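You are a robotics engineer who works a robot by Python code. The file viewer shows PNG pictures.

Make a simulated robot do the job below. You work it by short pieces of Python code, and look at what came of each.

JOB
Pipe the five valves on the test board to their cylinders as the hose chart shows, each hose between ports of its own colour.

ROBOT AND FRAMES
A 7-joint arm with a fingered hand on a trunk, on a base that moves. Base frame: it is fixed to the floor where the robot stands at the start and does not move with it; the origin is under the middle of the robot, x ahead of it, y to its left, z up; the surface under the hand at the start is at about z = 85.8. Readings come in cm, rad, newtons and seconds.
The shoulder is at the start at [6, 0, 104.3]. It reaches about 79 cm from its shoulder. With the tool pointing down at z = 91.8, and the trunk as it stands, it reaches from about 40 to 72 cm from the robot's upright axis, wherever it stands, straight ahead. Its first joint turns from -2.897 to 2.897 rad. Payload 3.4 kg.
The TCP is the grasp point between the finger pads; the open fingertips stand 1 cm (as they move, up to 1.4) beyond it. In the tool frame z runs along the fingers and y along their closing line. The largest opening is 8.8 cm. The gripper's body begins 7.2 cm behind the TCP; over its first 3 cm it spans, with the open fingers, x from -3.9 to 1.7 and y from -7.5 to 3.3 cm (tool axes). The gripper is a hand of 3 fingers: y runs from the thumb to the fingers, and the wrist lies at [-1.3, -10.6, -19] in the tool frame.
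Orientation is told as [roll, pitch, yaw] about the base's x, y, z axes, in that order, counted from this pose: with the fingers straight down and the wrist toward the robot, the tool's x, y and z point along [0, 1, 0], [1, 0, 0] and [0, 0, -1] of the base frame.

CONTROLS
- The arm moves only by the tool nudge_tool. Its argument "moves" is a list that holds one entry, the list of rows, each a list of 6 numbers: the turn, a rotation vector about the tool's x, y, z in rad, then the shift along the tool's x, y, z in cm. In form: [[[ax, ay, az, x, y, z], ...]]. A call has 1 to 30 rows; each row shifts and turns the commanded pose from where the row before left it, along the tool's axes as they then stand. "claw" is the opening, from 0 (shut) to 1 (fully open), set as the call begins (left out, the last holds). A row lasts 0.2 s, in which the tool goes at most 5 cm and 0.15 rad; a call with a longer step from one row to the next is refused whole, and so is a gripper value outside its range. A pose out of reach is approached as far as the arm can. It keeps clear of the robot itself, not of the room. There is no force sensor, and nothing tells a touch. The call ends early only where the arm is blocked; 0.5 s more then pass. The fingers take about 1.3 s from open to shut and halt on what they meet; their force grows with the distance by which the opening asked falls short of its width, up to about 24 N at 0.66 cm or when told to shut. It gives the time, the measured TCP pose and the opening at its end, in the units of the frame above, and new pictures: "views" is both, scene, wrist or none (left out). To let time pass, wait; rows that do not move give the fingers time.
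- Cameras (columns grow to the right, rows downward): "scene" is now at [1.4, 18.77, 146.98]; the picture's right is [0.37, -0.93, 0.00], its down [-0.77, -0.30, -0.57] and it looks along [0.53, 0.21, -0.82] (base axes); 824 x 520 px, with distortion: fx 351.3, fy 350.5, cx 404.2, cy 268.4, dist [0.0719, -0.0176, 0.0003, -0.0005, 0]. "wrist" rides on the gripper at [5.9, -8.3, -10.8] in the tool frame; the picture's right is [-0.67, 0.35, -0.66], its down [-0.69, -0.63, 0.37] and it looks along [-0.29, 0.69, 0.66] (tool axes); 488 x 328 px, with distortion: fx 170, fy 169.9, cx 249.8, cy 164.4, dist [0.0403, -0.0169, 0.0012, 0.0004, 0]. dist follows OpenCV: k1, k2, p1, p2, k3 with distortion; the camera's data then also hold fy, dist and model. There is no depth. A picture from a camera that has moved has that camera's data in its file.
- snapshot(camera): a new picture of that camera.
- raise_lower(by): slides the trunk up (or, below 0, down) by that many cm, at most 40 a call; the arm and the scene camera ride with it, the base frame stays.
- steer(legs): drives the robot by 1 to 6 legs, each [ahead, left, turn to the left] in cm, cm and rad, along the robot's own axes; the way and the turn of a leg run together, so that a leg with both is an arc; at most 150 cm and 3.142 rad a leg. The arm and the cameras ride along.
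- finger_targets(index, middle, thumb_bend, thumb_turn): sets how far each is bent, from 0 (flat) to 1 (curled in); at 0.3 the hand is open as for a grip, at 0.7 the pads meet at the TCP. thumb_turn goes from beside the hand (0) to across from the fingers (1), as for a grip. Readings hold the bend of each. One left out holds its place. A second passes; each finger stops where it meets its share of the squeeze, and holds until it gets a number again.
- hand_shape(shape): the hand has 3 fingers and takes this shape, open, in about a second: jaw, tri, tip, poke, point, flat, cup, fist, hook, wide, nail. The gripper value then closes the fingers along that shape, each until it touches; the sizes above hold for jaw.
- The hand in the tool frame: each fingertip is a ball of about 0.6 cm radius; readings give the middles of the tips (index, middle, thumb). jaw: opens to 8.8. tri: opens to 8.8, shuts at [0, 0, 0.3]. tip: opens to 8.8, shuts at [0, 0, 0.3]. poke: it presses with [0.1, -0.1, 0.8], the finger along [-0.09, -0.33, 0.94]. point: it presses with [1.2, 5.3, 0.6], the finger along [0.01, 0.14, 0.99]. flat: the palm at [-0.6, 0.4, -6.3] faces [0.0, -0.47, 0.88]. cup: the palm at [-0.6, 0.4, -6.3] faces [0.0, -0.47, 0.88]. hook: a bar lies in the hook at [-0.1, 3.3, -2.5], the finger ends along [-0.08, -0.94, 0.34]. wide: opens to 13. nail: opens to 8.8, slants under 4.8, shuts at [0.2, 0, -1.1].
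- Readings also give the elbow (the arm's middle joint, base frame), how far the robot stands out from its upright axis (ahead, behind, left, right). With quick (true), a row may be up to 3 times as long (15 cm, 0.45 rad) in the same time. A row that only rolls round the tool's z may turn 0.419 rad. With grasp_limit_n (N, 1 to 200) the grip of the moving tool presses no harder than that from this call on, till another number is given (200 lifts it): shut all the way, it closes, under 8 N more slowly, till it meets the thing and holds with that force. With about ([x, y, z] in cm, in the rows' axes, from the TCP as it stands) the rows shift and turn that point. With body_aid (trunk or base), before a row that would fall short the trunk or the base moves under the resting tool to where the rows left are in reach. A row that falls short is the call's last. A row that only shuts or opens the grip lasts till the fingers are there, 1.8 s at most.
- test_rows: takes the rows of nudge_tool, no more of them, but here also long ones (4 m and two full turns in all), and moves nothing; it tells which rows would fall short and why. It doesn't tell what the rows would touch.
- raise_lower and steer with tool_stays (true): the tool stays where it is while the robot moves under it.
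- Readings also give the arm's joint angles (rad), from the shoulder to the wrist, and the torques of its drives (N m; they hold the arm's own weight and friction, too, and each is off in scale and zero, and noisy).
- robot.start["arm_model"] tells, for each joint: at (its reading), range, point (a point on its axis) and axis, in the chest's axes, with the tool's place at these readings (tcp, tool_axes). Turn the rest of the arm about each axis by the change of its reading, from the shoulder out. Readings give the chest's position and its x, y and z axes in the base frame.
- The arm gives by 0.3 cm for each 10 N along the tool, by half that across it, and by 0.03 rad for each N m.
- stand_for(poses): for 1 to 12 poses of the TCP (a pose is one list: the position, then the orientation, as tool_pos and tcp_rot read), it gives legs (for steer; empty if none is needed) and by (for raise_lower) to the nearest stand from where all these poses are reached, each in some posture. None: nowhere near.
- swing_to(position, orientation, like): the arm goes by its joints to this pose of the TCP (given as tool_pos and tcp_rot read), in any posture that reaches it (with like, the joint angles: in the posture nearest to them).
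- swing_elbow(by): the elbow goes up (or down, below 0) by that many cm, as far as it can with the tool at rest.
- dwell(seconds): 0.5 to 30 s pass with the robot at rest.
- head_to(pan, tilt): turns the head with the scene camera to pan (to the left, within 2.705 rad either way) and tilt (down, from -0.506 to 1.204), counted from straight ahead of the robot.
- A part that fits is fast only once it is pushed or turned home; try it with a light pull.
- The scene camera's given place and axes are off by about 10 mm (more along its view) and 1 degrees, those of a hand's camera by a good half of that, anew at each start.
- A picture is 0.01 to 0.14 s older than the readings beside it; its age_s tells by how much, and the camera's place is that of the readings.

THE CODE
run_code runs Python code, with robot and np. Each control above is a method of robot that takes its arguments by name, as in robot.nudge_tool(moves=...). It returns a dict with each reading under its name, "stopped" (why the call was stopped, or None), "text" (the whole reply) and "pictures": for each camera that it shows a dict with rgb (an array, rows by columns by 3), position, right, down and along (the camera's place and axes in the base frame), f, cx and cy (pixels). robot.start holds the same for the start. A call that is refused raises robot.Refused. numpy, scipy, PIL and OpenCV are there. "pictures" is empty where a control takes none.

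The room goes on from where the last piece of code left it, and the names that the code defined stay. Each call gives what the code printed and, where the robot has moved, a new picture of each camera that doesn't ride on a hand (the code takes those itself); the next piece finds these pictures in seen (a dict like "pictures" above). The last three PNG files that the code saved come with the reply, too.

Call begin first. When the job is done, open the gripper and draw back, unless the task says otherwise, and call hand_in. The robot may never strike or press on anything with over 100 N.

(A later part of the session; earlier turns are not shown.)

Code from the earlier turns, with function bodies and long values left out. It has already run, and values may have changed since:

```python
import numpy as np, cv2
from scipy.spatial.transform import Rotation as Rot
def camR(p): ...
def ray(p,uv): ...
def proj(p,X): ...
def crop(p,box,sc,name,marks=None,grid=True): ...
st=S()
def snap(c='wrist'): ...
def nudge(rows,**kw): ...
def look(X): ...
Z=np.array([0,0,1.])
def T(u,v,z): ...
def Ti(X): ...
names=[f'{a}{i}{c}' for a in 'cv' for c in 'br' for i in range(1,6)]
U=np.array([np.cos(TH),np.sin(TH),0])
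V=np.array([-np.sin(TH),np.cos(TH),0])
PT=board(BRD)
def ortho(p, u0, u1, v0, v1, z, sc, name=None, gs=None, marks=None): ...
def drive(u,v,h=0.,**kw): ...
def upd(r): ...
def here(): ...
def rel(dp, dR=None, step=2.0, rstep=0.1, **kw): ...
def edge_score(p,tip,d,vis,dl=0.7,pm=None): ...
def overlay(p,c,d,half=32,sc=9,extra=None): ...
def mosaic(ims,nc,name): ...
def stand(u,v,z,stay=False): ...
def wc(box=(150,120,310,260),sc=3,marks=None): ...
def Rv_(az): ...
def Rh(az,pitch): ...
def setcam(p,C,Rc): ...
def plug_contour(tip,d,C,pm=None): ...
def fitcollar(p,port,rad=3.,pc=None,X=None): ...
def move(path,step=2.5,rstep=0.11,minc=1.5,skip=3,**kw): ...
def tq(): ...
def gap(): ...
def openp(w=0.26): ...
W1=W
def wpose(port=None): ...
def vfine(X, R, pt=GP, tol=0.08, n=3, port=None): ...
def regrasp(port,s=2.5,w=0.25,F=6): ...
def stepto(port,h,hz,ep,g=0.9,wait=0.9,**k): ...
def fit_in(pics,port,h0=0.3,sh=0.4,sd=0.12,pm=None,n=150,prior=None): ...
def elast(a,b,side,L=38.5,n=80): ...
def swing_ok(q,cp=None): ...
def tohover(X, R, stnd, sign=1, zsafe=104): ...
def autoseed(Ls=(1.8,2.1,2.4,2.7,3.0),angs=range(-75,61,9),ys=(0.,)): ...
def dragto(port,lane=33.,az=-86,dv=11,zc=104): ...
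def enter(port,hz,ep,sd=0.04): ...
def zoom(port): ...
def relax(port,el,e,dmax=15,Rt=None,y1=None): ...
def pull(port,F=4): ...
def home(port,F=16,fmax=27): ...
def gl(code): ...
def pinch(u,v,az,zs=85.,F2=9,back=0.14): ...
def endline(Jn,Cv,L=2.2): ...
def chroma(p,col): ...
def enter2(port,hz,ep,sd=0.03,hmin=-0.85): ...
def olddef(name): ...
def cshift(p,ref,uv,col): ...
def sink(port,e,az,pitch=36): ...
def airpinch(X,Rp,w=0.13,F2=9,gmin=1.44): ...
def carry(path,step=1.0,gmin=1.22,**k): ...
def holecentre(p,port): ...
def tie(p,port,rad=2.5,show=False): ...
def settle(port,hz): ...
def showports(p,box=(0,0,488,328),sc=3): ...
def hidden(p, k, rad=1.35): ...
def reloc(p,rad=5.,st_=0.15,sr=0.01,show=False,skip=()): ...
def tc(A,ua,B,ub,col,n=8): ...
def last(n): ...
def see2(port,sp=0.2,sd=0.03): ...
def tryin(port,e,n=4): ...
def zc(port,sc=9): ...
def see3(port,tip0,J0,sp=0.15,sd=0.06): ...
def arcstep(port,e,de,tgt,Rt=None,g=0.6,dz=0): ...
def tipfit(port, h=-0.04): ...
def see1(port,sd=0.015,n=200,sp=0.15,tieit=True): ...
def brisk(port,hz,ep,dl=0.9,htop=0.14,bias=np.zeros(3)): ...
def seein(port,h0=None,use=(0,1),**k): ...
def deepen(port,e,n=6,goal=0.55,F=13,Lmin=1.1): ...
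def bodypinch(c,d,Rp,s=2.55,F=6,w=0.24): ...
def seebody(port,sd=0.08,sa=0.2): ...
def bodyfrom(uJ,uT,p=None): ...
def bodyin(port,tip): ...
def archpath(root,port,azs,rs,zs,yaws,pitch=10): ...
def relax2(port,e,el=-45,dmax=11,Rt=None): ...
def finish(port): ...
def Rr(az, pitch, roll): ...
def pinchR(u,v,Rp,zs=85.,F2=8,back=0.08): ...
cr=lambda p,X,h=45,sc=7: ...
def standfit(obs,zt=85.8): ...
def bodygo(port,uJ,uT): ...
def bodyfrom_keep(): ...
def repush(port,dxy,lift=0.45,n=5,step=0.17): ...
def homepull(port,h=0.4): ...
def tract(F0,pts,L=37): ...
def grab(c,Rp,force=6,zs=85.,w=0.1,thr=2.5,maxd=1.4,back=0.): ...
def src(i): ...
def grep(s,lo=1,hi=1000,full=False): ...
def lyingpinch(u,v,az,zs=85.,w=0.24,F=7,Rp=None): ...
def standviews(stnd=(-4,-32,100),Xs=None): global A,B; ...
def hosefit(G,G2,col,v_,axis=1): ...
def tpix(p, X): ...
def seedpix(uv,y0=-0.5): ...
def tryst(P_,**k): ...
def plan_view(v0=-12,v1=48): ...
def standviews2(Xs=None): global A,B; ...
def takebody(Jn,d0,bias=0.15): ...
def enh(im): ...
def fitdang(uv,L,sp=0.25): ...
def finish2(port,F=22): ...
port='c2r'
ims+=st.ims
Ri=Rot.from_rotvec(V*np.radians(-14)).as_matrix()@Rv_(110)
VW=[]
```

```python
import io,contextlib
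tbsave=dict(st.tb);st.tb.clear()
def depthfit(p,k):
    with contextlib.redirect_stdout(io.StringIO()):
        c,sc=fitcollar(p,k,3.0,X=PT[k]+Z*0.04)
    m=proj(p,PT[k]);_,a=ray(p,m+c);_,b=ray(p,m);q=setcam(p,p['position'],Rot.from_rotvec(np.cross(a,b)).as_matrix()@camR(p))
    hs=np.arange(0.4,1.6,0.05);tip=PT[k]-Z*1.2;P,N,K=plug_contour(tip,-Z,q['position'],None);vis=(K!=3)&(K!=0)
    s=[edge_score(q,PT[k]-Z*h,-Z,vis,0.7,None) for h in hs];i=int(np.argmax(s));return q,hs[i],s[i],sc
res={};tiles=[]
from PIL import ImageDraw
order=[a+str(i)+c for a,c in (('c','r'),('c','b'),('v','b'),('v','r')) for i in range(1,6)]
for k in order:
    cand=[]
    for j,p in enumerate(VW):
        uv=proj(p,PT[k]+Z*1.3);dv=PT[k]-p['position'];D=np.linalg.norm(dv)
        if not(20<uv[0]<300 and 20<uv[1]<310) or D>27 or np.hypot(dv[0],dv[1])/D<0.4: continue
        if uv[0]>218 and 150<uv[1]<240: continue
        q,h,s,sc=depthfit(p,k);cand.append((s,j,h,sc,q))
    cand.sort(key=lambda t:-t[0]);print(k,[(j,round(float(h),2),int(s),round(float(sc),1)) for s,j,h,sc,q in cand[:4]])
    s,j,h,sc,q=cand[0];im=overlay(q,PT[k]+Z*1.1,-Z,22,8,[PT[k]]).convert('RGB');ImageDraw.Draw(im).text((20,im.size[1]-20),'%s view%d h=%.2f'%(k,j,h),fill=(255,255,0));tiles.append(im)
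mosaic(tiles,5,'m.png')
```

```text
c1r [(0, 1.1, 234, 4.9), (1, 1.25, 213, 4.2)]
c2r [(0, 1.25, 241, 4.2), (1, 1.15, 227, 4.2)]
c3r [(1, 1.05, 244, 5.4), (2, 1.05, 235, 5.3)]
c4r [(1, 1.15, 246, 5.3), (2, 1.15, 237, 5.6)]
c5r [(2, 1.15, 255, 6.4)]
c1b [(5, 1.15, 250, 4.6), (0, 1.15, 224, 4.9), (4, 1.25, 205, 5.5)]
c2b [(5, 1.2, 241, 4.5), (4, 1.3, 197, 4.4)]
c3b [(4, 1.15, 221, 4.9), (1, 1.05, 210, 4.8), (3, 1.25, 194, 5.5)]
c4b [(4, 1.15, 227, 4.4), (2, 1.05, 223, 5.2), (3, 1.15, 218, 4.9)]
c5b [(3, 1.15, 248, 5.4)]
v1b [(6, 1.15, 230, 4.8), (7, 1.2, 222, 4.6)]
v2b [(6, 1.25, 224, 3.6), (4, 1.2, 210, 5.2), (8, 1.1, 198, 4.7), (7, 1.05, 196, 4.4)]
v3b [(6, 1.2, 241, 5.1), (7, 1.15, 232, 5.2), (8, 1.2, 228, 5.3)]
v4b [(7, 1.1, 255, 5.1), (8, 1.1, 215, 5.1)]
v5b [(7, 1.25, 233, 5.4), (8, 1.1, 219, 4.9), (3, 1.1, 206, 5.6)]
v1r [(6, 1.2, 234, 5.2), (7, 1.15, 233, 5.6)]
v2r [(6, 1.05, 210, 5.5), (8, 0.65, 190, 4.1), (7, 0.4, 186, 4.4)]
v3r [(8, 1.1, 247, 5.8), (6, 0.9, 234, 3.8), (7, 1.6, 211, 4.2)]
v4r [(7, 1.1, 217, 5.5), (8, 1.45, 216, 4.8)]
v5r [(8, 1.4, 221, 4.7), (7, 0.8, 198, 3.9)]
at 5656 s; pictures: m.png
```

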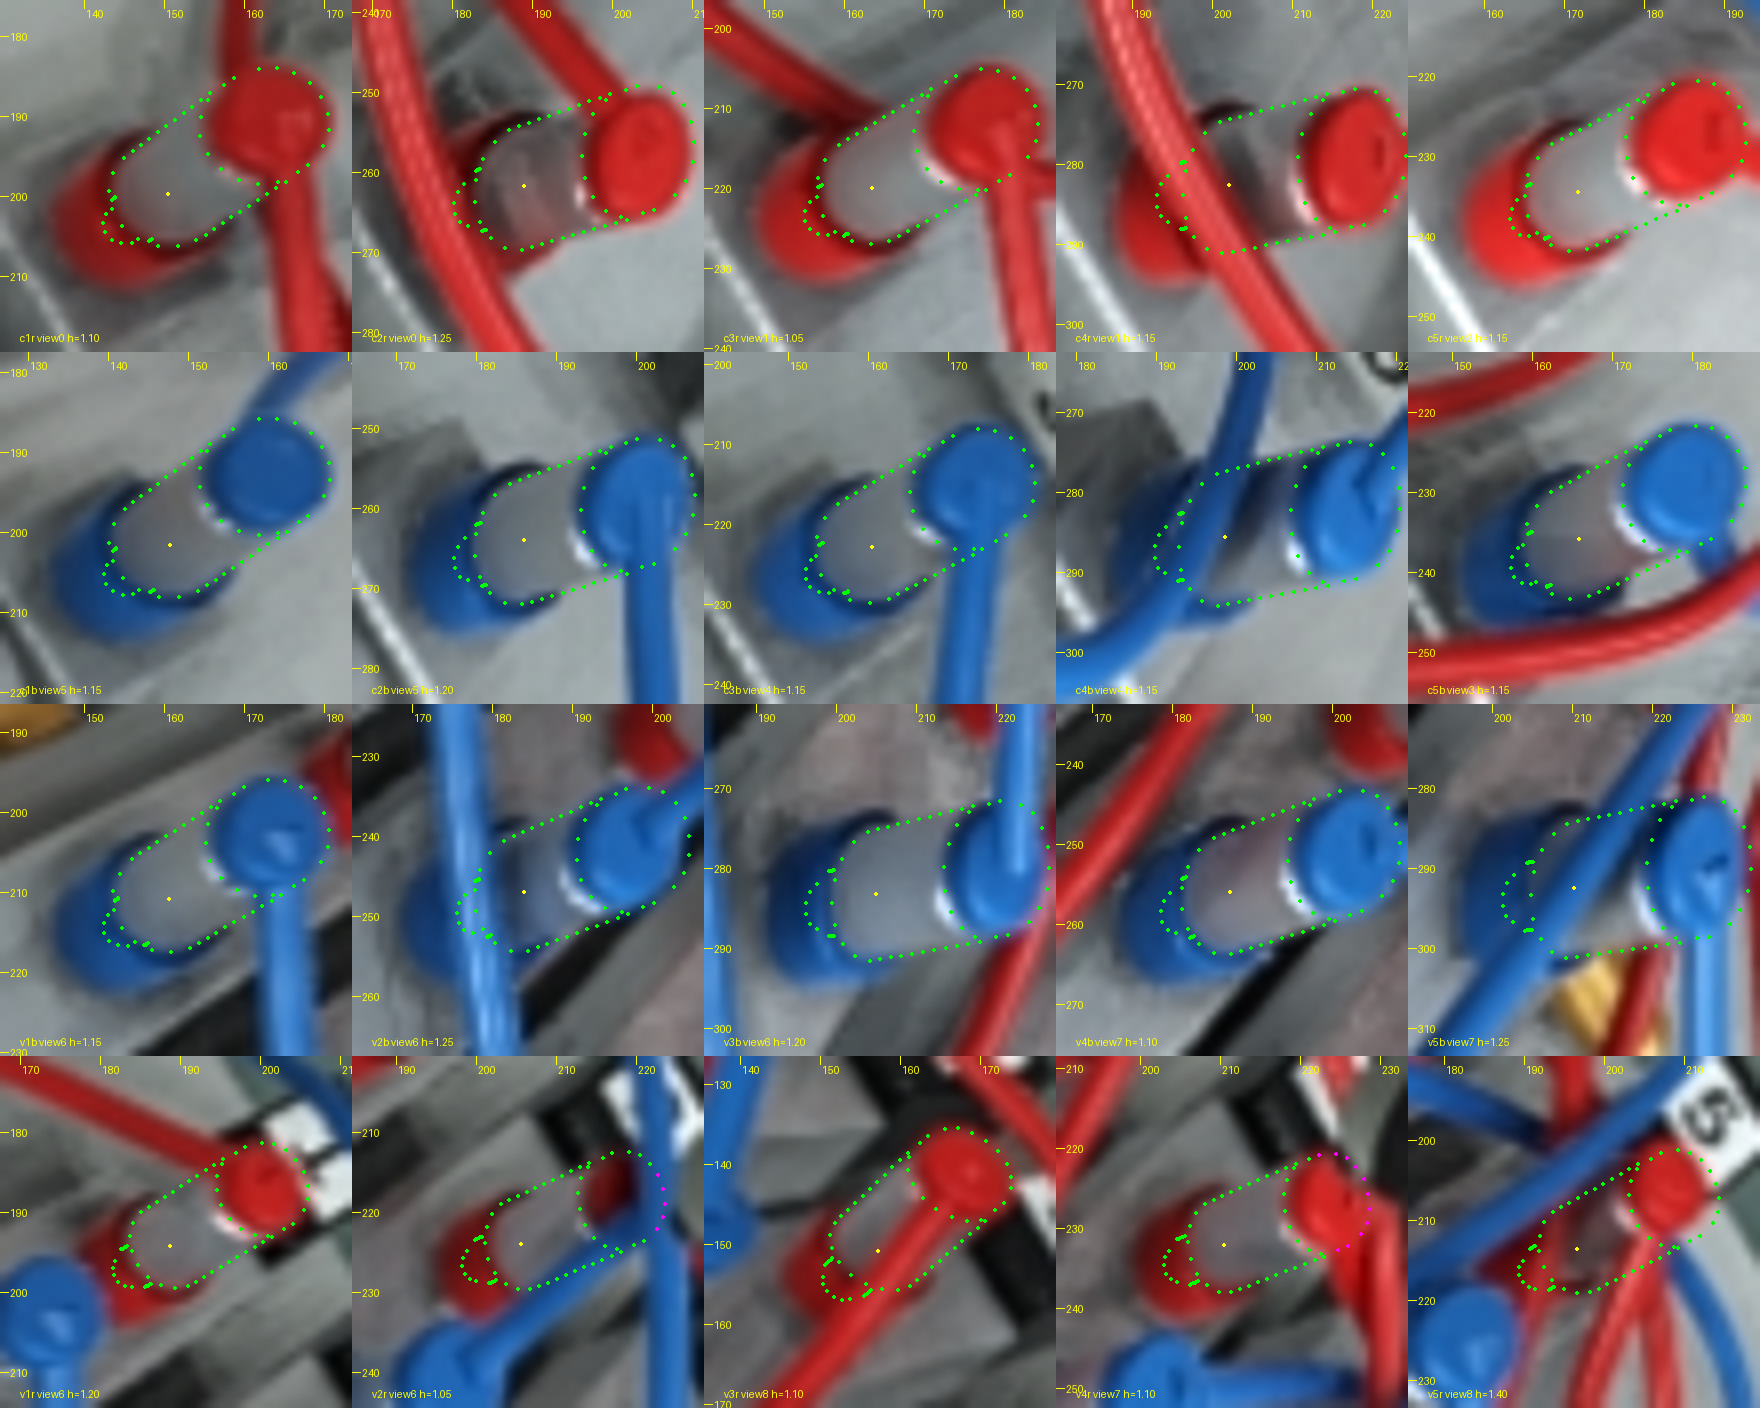

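```python
Rs=Rot.from_rotvec(U*np.radians(15)).as_matrix()@Rv_(205);print(Ti(Rs[:,2]),Ti(Rs@np.array([5.9,-8.3,-10.8])))
PS=[(T(54,-31,104),Rv_(160)),(T(60,-31,102),Rs),(T(64,-29,101),Rs)]
o=tryst(PS,us=(-15,-8,-1,6),vs=(-38,-30,-22,-14),zs=(95,102,110),show=4)
```

```text
[-0.     0.259 -0.966] [ -1.839 -12.47    7.84 ]
at 5656 s; pictures: none, as the robot has not moved
```

```python
for az_,tl in ((170,0),(170,12),(190,0),(205,0)):
    Rs=Rot.from_rotvec(U*np.radians(tl)).as_matrix()@Rv_(az_);print(az_,tl,Ti(Rs@np.array([5.9,-8.3,-10.8])).round(1))
    o=tryst([(T(54,-31,104),Rv_(140)),(T(60,-33,101),Rs),(T(64,-31,100.5),Rs)],us=(-8,-1,6),vs=(-38,-30,-22,-14),zs=(95,102,110),show=2)
```

```text
170 0 [-7.3 -7.1 10.8]
    1.99 (6, -38, 102) 1 0.56 0.98 (3.9, 'rack', 8) [ 0.08  0.75  0.02  0.91  0.64  1.44 -1.54] 
    1.99 (6, -38, 110) 1 0.64 0.79 (3.9, 'rack', 8) [ 0.08  0.79  0.02  1.1   0.67  1.25 -1.68] 
170 12 [-7.3 -9.2  9.1]
    1.99 (6, -38, 102) 1 0.54 0.98 (-0.6, 'rack', 8) [ 0.15  0.77  0.01  0.95  0.85  1.47 -1.64] 
    1.97 (6, -38, 110) 1 0.64 0.79 (-0.6, 'rack', 8) [ 0.16  0.84  0.04  1.1   0.86  1.32 -1.8 ] 
190 0 [-4.4 -9.2 10.8]
    1.95 (6, -38, 110) 1 0.36 0.79 (4.0, 'rack', 8) [ 0.08  1.01  0.06  0.71  0.58  1.58 -1.84] 
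    1.42 (6, -30, 110) 1 0.17 0.92 (4.0, 'rack', 8) [ 0.22  1.12  0.08  0.52  0.54  1.72 -1.9 ] 
205 0 [ -1.8 -10.   10.8]
at 5656 s; pictures: none, as the robot has not moved
```

```python
stand(-8,-30,96,stay=True);V2_=[]
for p_ in ((56,-36,101.5),(59,-34,101.5),(56,-27,102),(58,-21,102.5),(57,-13,102)):
    move([(T(*p_),Ri)],minc=1.5);upd(robot.dwell(seconds=0.5));here();V2_.append(reloc(st.wp))
tiles=[]
for k,js in (('v5r',(0,1,2)),('v2r',(2,3,4)),('v4r',(0,1,2))):
    for j in js:
        q,h,s,sc=depthfit(V2_[j],k);im=overlay(q,PT[k]+Z*1.1,-Z,24,9,[PT[k]]).convert('RGB');ImageDraw.Draw(im).text((20,im.size[1]-20),'%s view%d h=%.2f'%(k,j,h),fill=(255,255,0));tiles.append(im);print(k,j,round(h,2),int(s),round(sc,1))
mosaic(tiles,3,'m.png')
```

```text
base [ -7.384 -30.055   0.   ]
v5r 0 1.25 213 3.8
v5r 1 1.0 241 4.3
v5r 2 1.1 239 2.9
v2r 2 1.15 175 4.2
v2r 3 1.05 196 4.8
v2r 4 1.25 225 5.5
v4r 0 1.6 221 4.5
v4r 1 1.15 249 5.4
v4r 2 1.1 228 5.0
at 5668 s; pictures: scene, m.png
```

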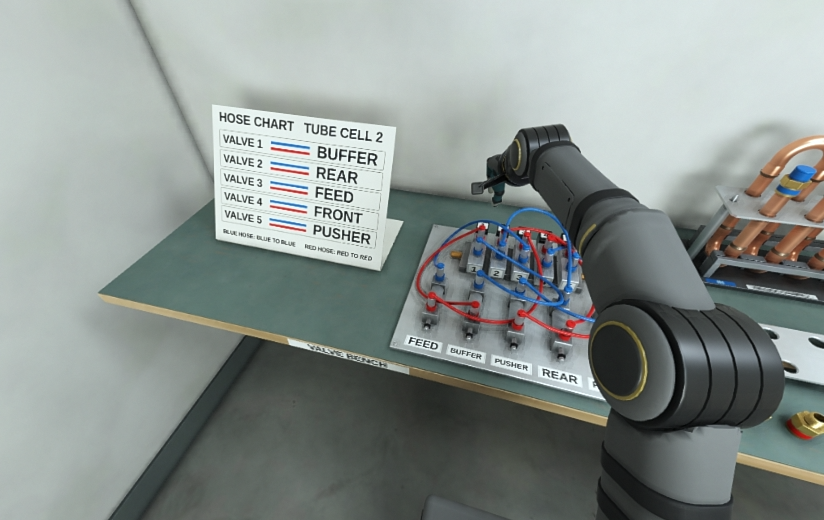

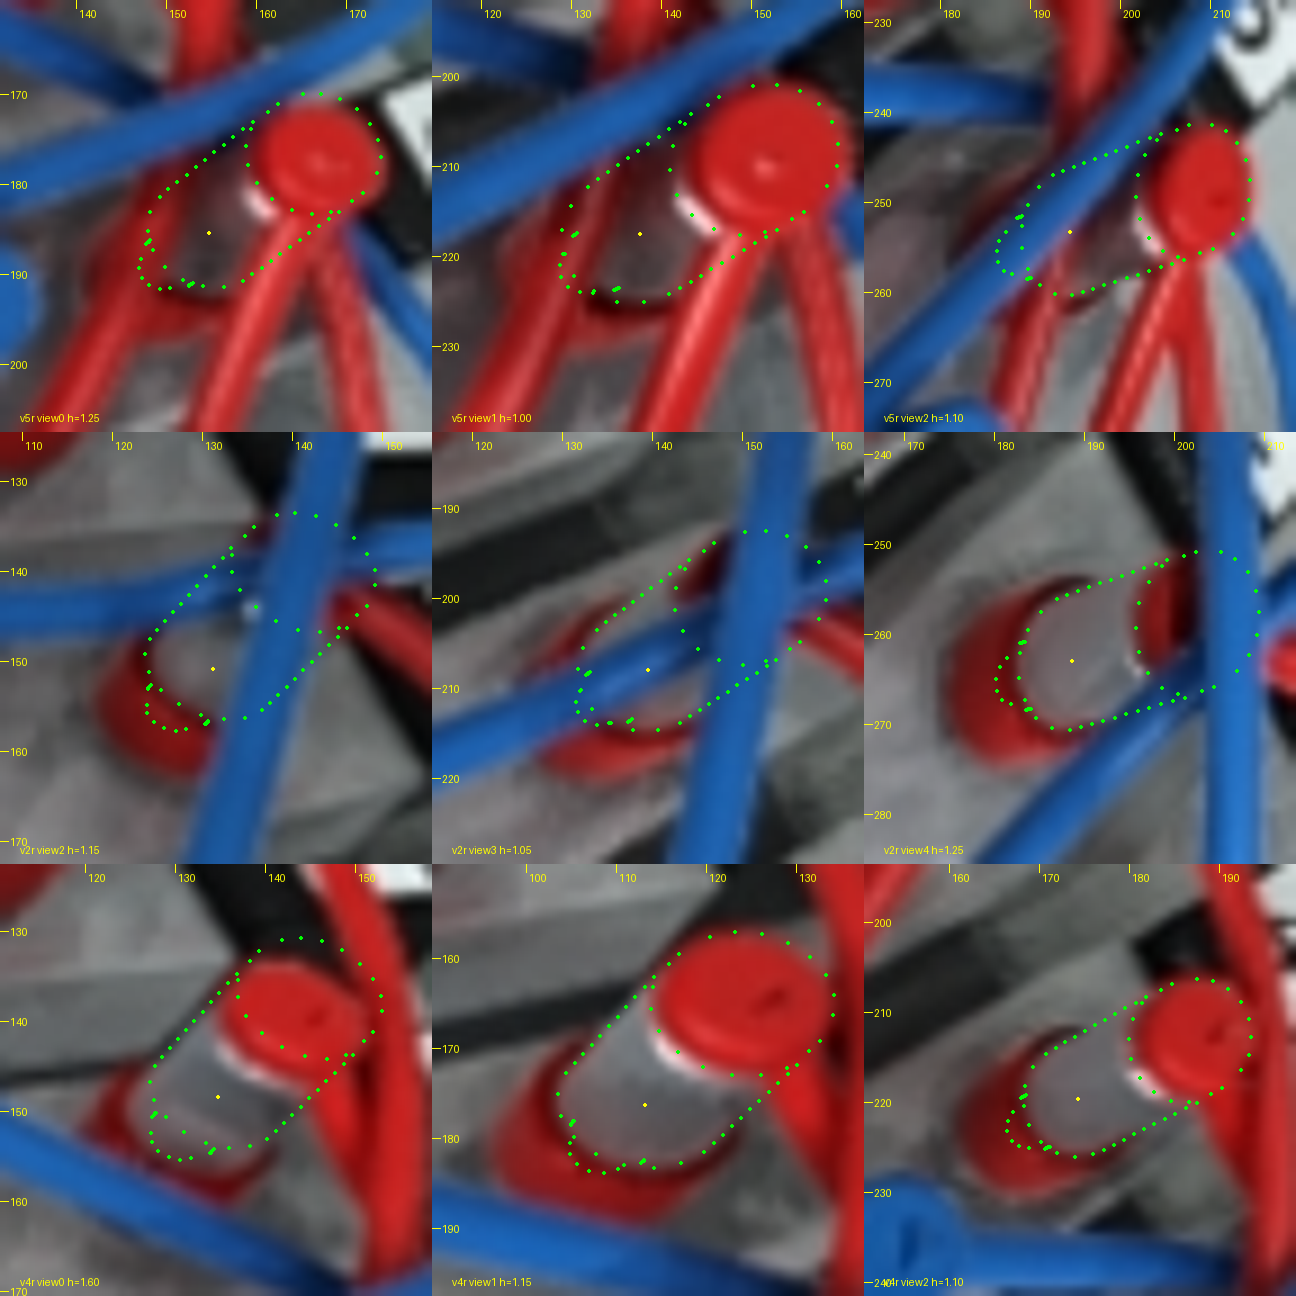

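```python
port='c3r';Rq=Rv_(88);st.tb.clear();st.held=False;st.Lp=None
o=tryst([(T(45,-18,104),Rq),(PT[port]+Z*9,Rq),(PT[port]+Z*1.3,Rq)],us=(-14,-8),vs=(-38,-30),zs=(96,101),show=3)
move([(T(50,-16,105),Rv_(100))],minc=1);stand(-11,-38,99,stay=True);openp(0.25)
move([(T(42,-19,103),Rq),(PT[port]+Z*8,Rq)],minc=0);e=vfine(PT[port]+Z*4,Rq,port=port,tol=0.12,n=3);e=seein(port,1.15,sh=0.3,sd=0.02);mosaic(st.ims+[wc((100,100,400,328),2.2)],2,'m.png');print(st.q.round(2))
```

```text
2.0 (-14, -30, 96) 1 0.58 0.49 (4.2, 'cyl', 3) [-0.26  0.06 -0.03  1.98 -0.34  0.49  0.51] 
    2.0 (-8, -38, 96) 1 0.47 0.6 (4.2, 'cyl', 3) [-0.51 -0.03  0.01  2.09 -0.6   0.6   0.98] 
    2.0 (-8, -38, 101) 1 0.4 0.47 (4.2, 'cyl', 3) [-0.53  0.06 -0.01  2.17 -0.78  0.47  1.19] 
base [-11.    -38.28    0.005]
weak tie 4.4 weak tie 4.3 weak tie 4.5 depth 0.99 top off [ 0.03 -0.05] tool top [ 0.04 -0.01  1.43] pinch-J [0.01 0.01 1.13] gap 3.52 sc 198 dark 0.00
[-0.38  0.07  0.09  1.97 -0.56  0.59  0.9 ]
at 5678 s; pictures: scene, m.png
```

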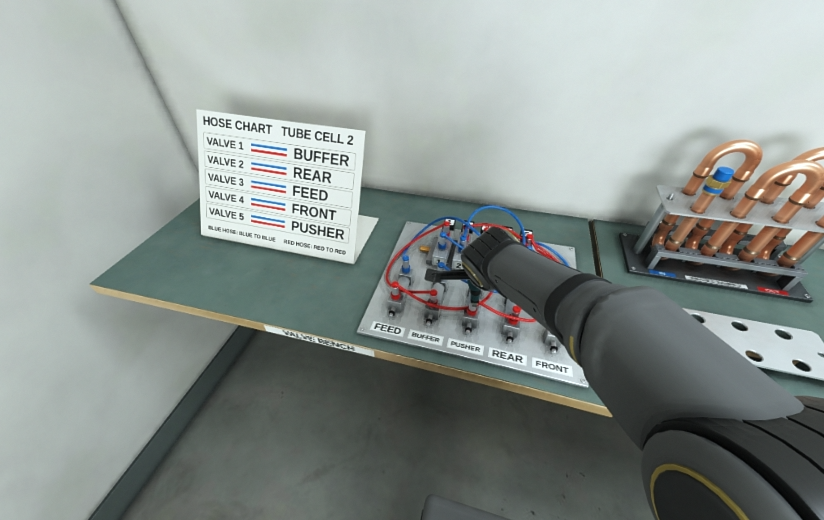

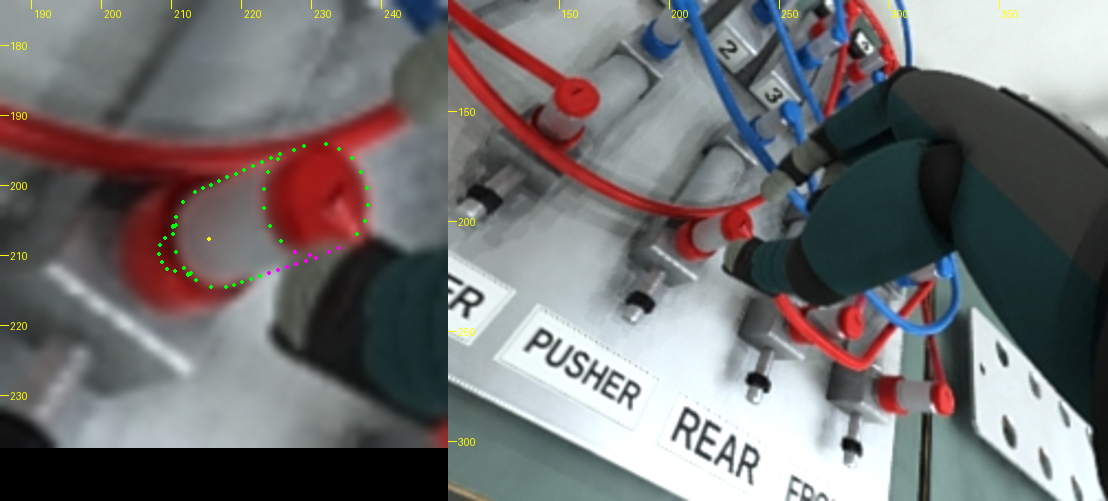

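```python
ims[:]=[];st.h=1.05
if regrasp(port):
    st.h=1.0;home(port,F=22,fmax=24);ok=pull(port,F=6);print(ok,st.h)
    rel(Z*7,step=1.5);wpose()
mosaic(ims,4,'m.png')
```

```text
weak tie 4.5 depth 1.02 top off [ 0.08 -0.09] tool top [-0.    0.05  1.48] pinch-J [-0.05  0.06  1.18] gap 3.52 sc 198 dark 0.00
weak tie 3.7 weak tie 3.3 weak tie 3.0 err [-0.16 -0.03 -0.02]
gap 2.21 [[-0.03, 1.0, 0.47], [-0.79, -0.28, -4.72], [-0.06, -1.21, 0.29]]
weak tie 3.7 weak tie 3.7 weak tie 3.7 weak tie 3.3 weak tie 3.5 weak tie 3.5 weak tie 3.5 weak tie 3.4 [(0.11, 2), (0.2, 8), (0.31, 7), (0.28, 12), (0.3, 17), (0.47, 20), (0.63, 18)] [[0.07, 0.87, 0.25], [-0.62, -0.23, -4.92], [-0.04, -1.02, 0.23]]
weak tie 3.0 weak tie 3.6 pull [-3.5, -7.1, -6.7] gap 2.21
weak tie 4.4 depth 1.16 top off [ 0.06 -0.03] tool top [ 0.16 -0.08  1.17] pinch-J [ 0.07 -0.11  0.87] gap 3.37 sc 201 dark 0.00
True 1.1628845528984697
at 5704 s; pictures: scene, m.png
```

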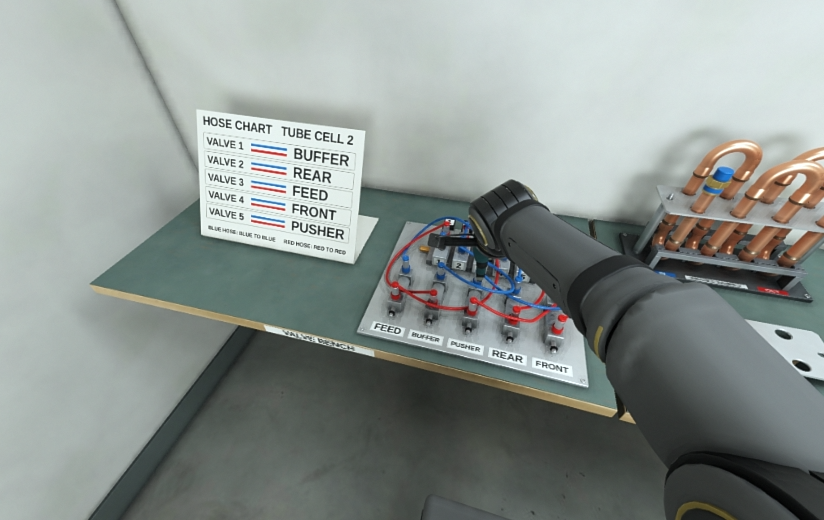

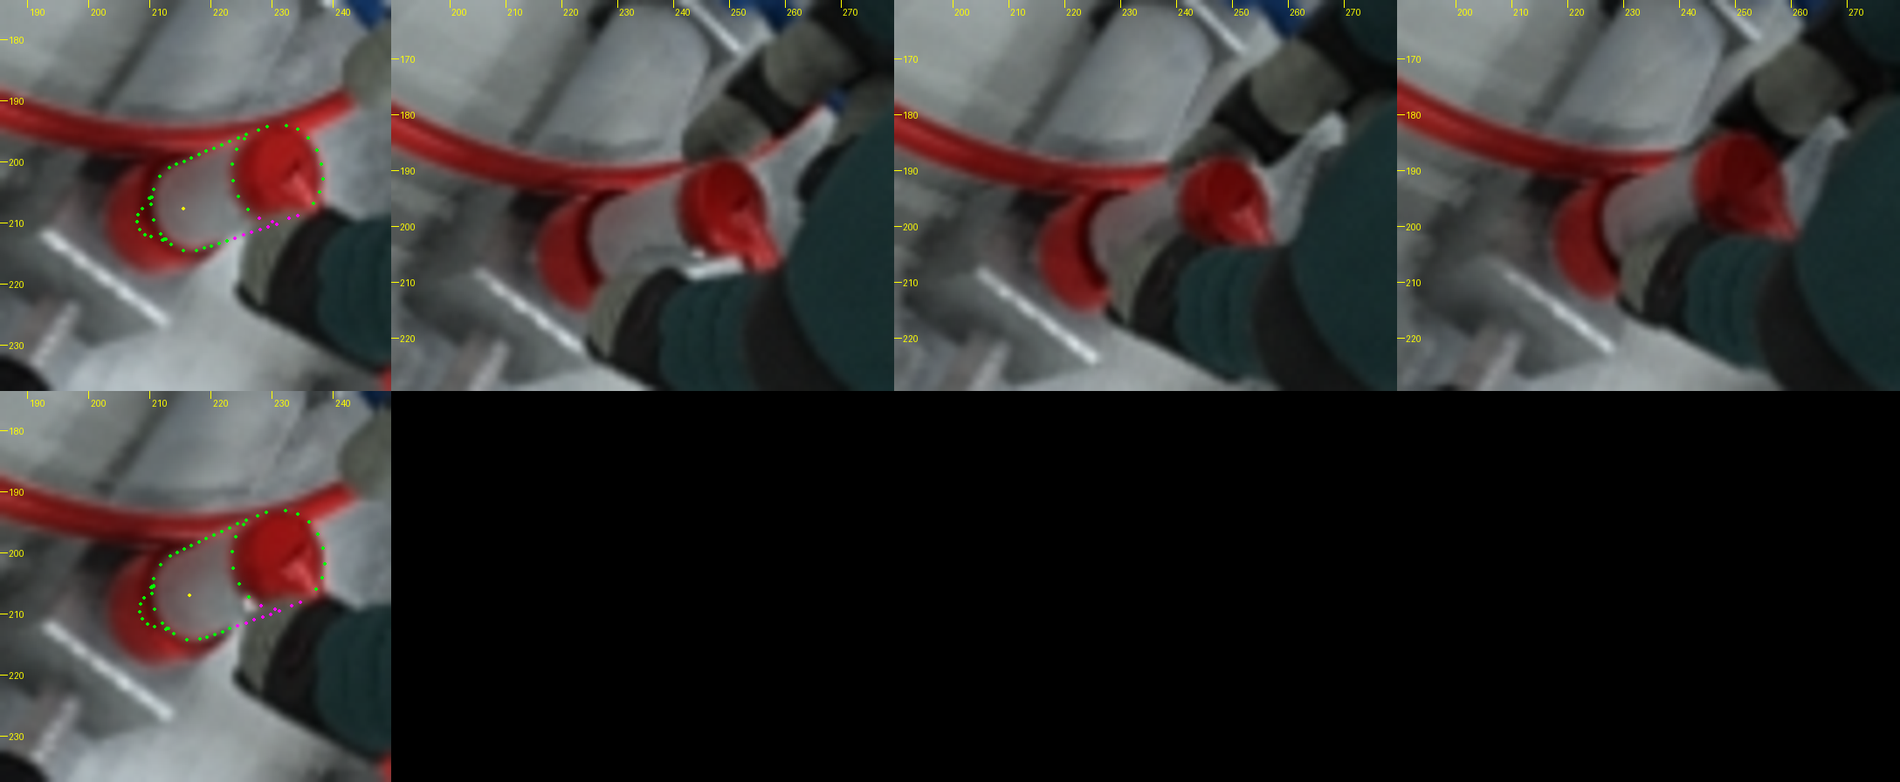

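```python
move([(st.p+Z*6,st.R),(T(52,-24,112),Rv_(110))],minc=1);stand(-4,-30,104,stay=True)
Ro=Rot.from_rotvec(V*np.radians(12)).as_matrix()@Rv_(115)
move([(T(57,-25,109),Ro)],minc=1);upd(robot.dwell(seconds=0.5));here();W1=reloc(st.wp)
mk=np.array([PT[k]+Z*2.65 for k in names]);ortho(W1,30,68,-46,4,93.5,26,None,gs=4).save('a.png')
move([(T(45,-20,118),Rv_(115))],minc=1);stand(-18,-22,108,stay=False) if False else None
drive(-20,-24);nudge([[0]*6]*3,claw=1.0,grasp_limit_n=200);upd(robot.dwell(seconds=1));print(Ti(st.p),gap(),st.r['fingertips'])
```

```text
UNREACHABLE at [ 52. -24. 112.] [-0.16  0.79  0.11  0.37 -0.    1.34 -0.13] 0.7
Traceback (most recent call last):
  File "code655", line 1, in <module>
    move([(st.p+Z*6,st.R),(T(52,-24,112),Rv_(110))],minc=1);stand(-4,-30,104,stay=True)
    ~~~~^^^^^^^^^^^^^^^^^^^^^^^^^^^^^^^^^^^^^^^^^^^^^^^^^^^
  File "code136", line 2, in move
    if not safe(path,minc,skip): raise RuntimeError('path refused')
                                 ^^^^^^^^^^^^^^^^^^^^^^^^^^^^^^^^^^
RuntimeError: path refused
at 5704 s; pictures: none, as the robot has not moved
```

```python
move([(st.p+Z*7,st.R)],minc=1);stand(-3,-32,107,stay=True)
Ro=Rot.from_rotvec(V*np.radians(10)).as_matrix()@Rv_(115)
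o=tryst([(st.p,st.R),(T(50,-24,112),Rv_(110)),(T(58,-25,110),Ro)],us=(-3,),vs=(-32,),zs=(107,),show=1)
move([(T(50,-24,112),Rv_(110)),(T(58,-25,110),Ro)],minc=1);upd(robot.dwell(seconds=0.5));here();W1=reloc(st.wp)
ortho(W1,30,68,-46,4,93.5,26,None,gs=4).save('a.png');print(st.q.round(2))
```

```text
base [ -3.2   -31.746  -0.003]
    1.69 (-3, -32, 107) 1 0.34 0.68 (np.float64(6.41240327565263), 'self') [-0.25  0.68 -0.45  0.89  0.58  1.24 -0.55] 
[-0.17  0.67 -0.29  0.87  0.48  1.22 -0.51]
at 5714 s; pictures: scene, a.png
```

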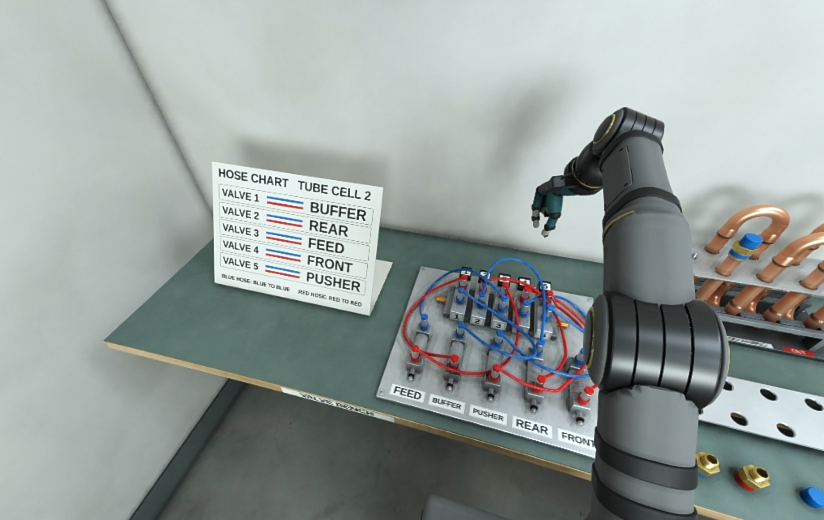

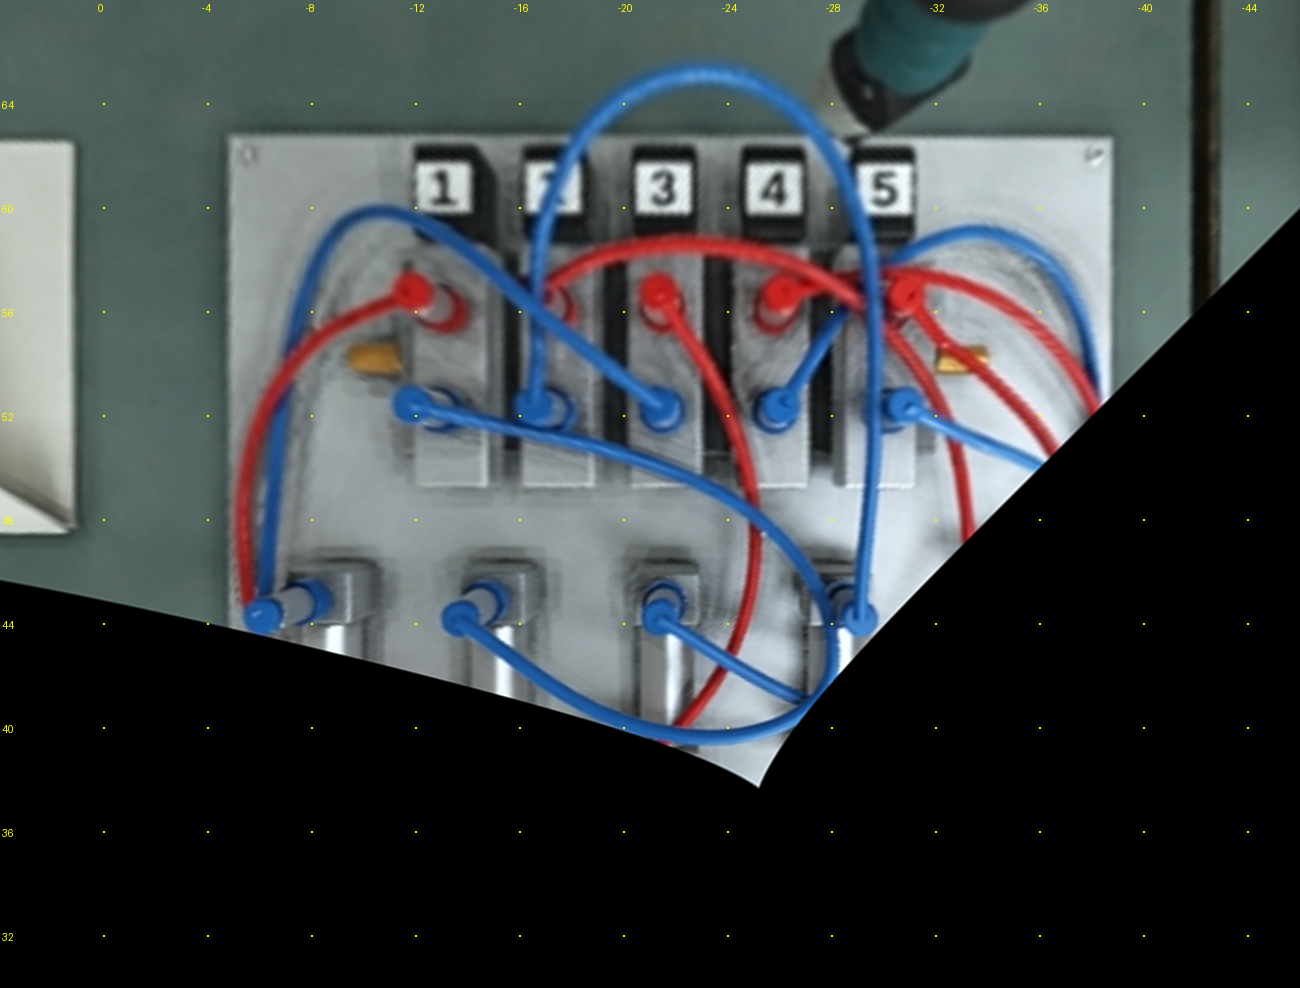

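```python
move([(T(46,-32,112),Rv_(115))],minc=1);upd(robot.dwell(seconds=0.5));here();W2=reloc(st.wp);ortho(W2,29,66,-46,4,92,24,None,gs=4).save('a.png')
move([(T(45,-30,120),Rv_(115))],minc=1);drive(-22,-26);nudge([[0]*6]*3,claw=1.0,grasp_limit_n=200);upd(robot.dwell(seconds=1.5));print(Ti(st.p),gap())
look(T(46,-4,90));S=snap('scene');uv=proj(S,np.array([T(28,1,85.8),T(28,-44,85.8),T(68,1,97),T(68,-44,97)]));lo=uv.min(0).astype(int)-12;hi=uv.max(0).astype(int)+12;crop(S,(lo[0],lo[1],hi[0],hi[1]),5,'m.png')
```

```text
base [-22.254 -26.439  -0.001]
[ 26.208 -24.692 119.99 ] 9.91
at 5729 s; pictures: scene, a.png, m.png
```

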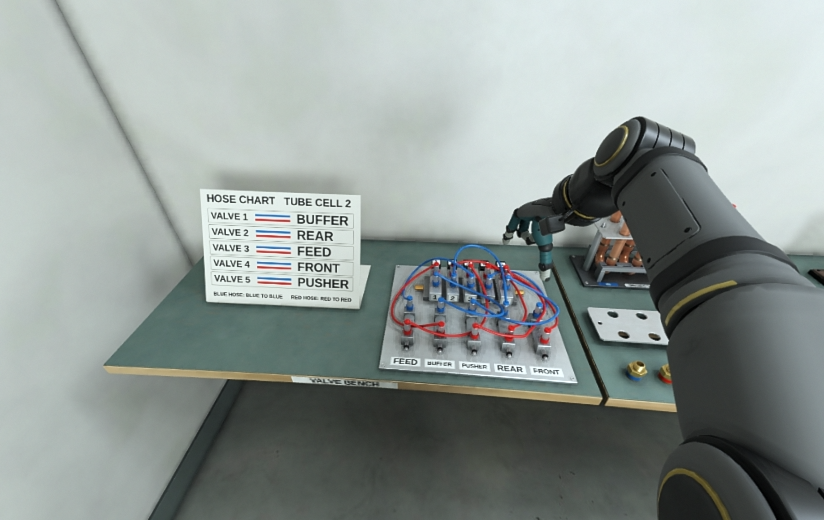

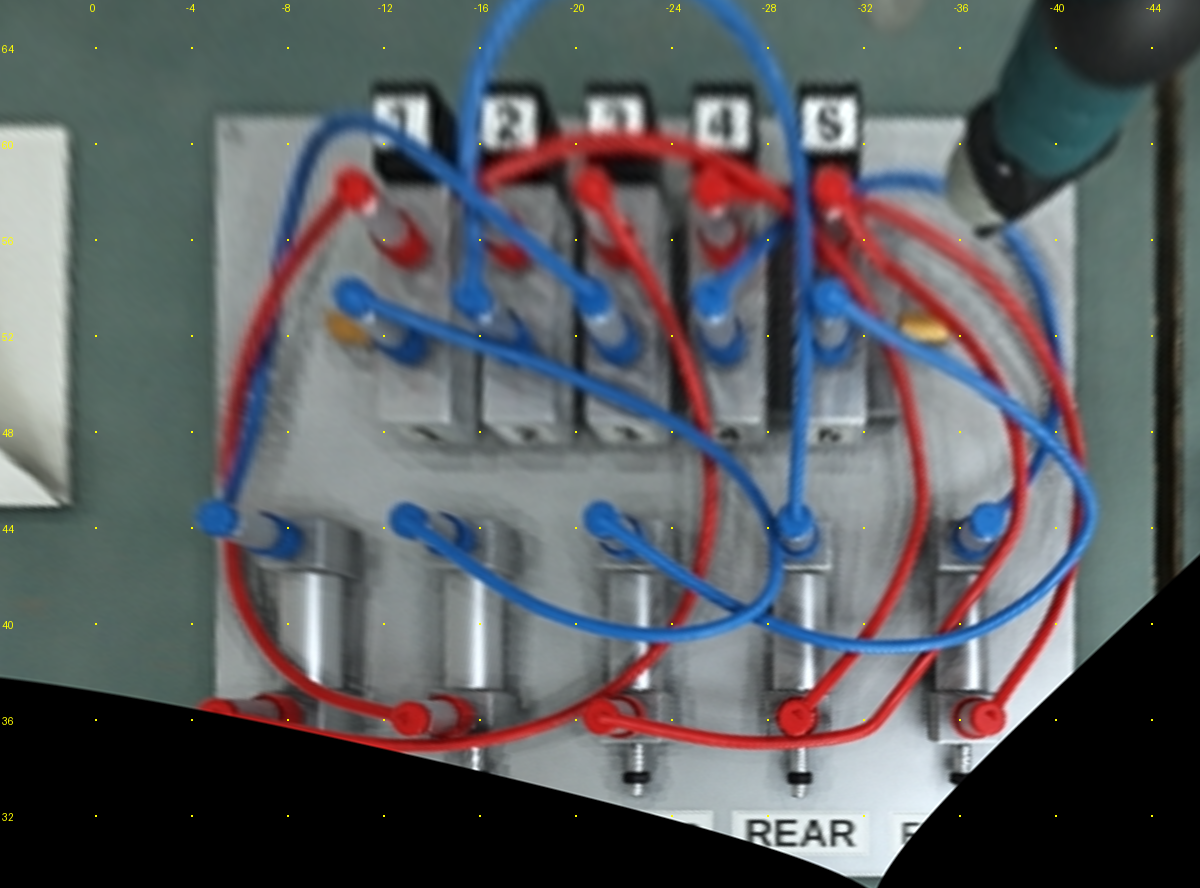

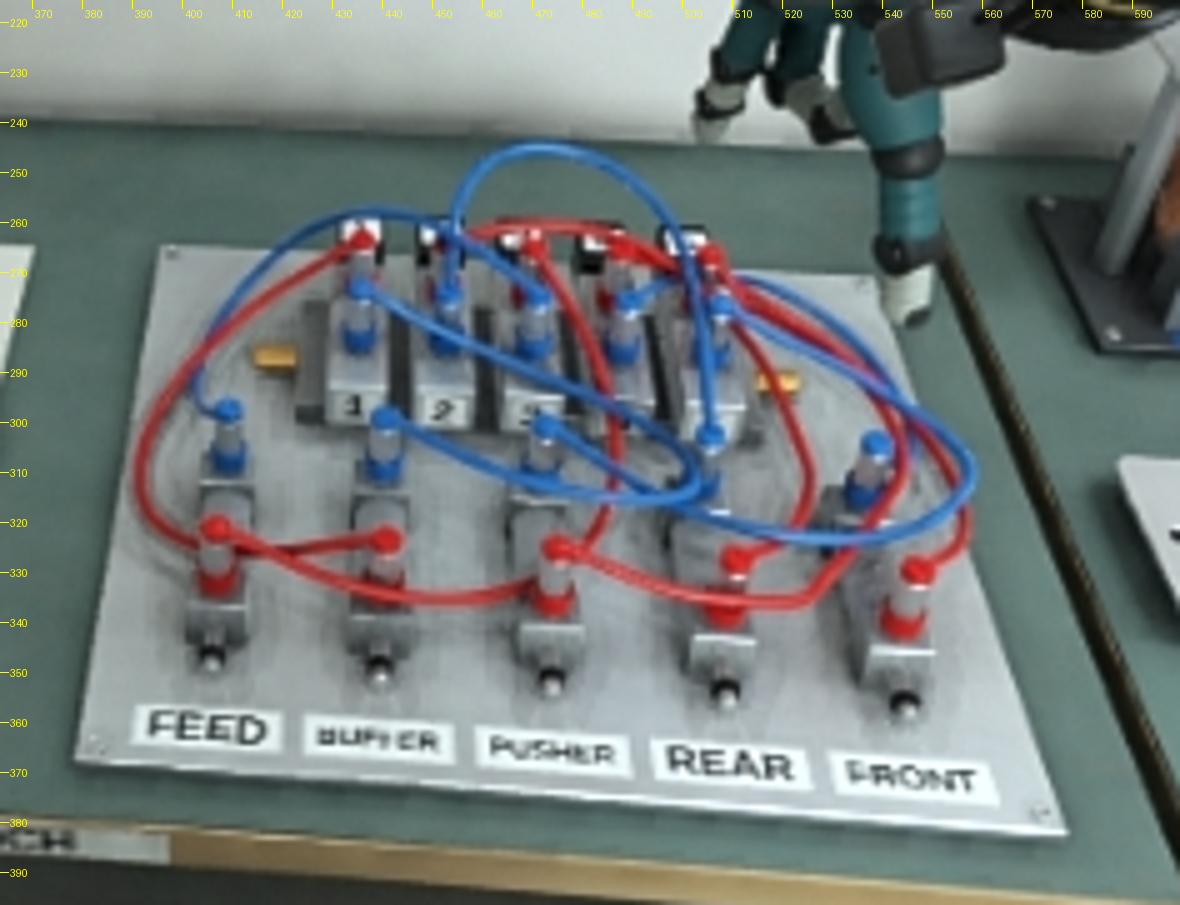

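Request:
hand_in()

```text
Handed in.
```

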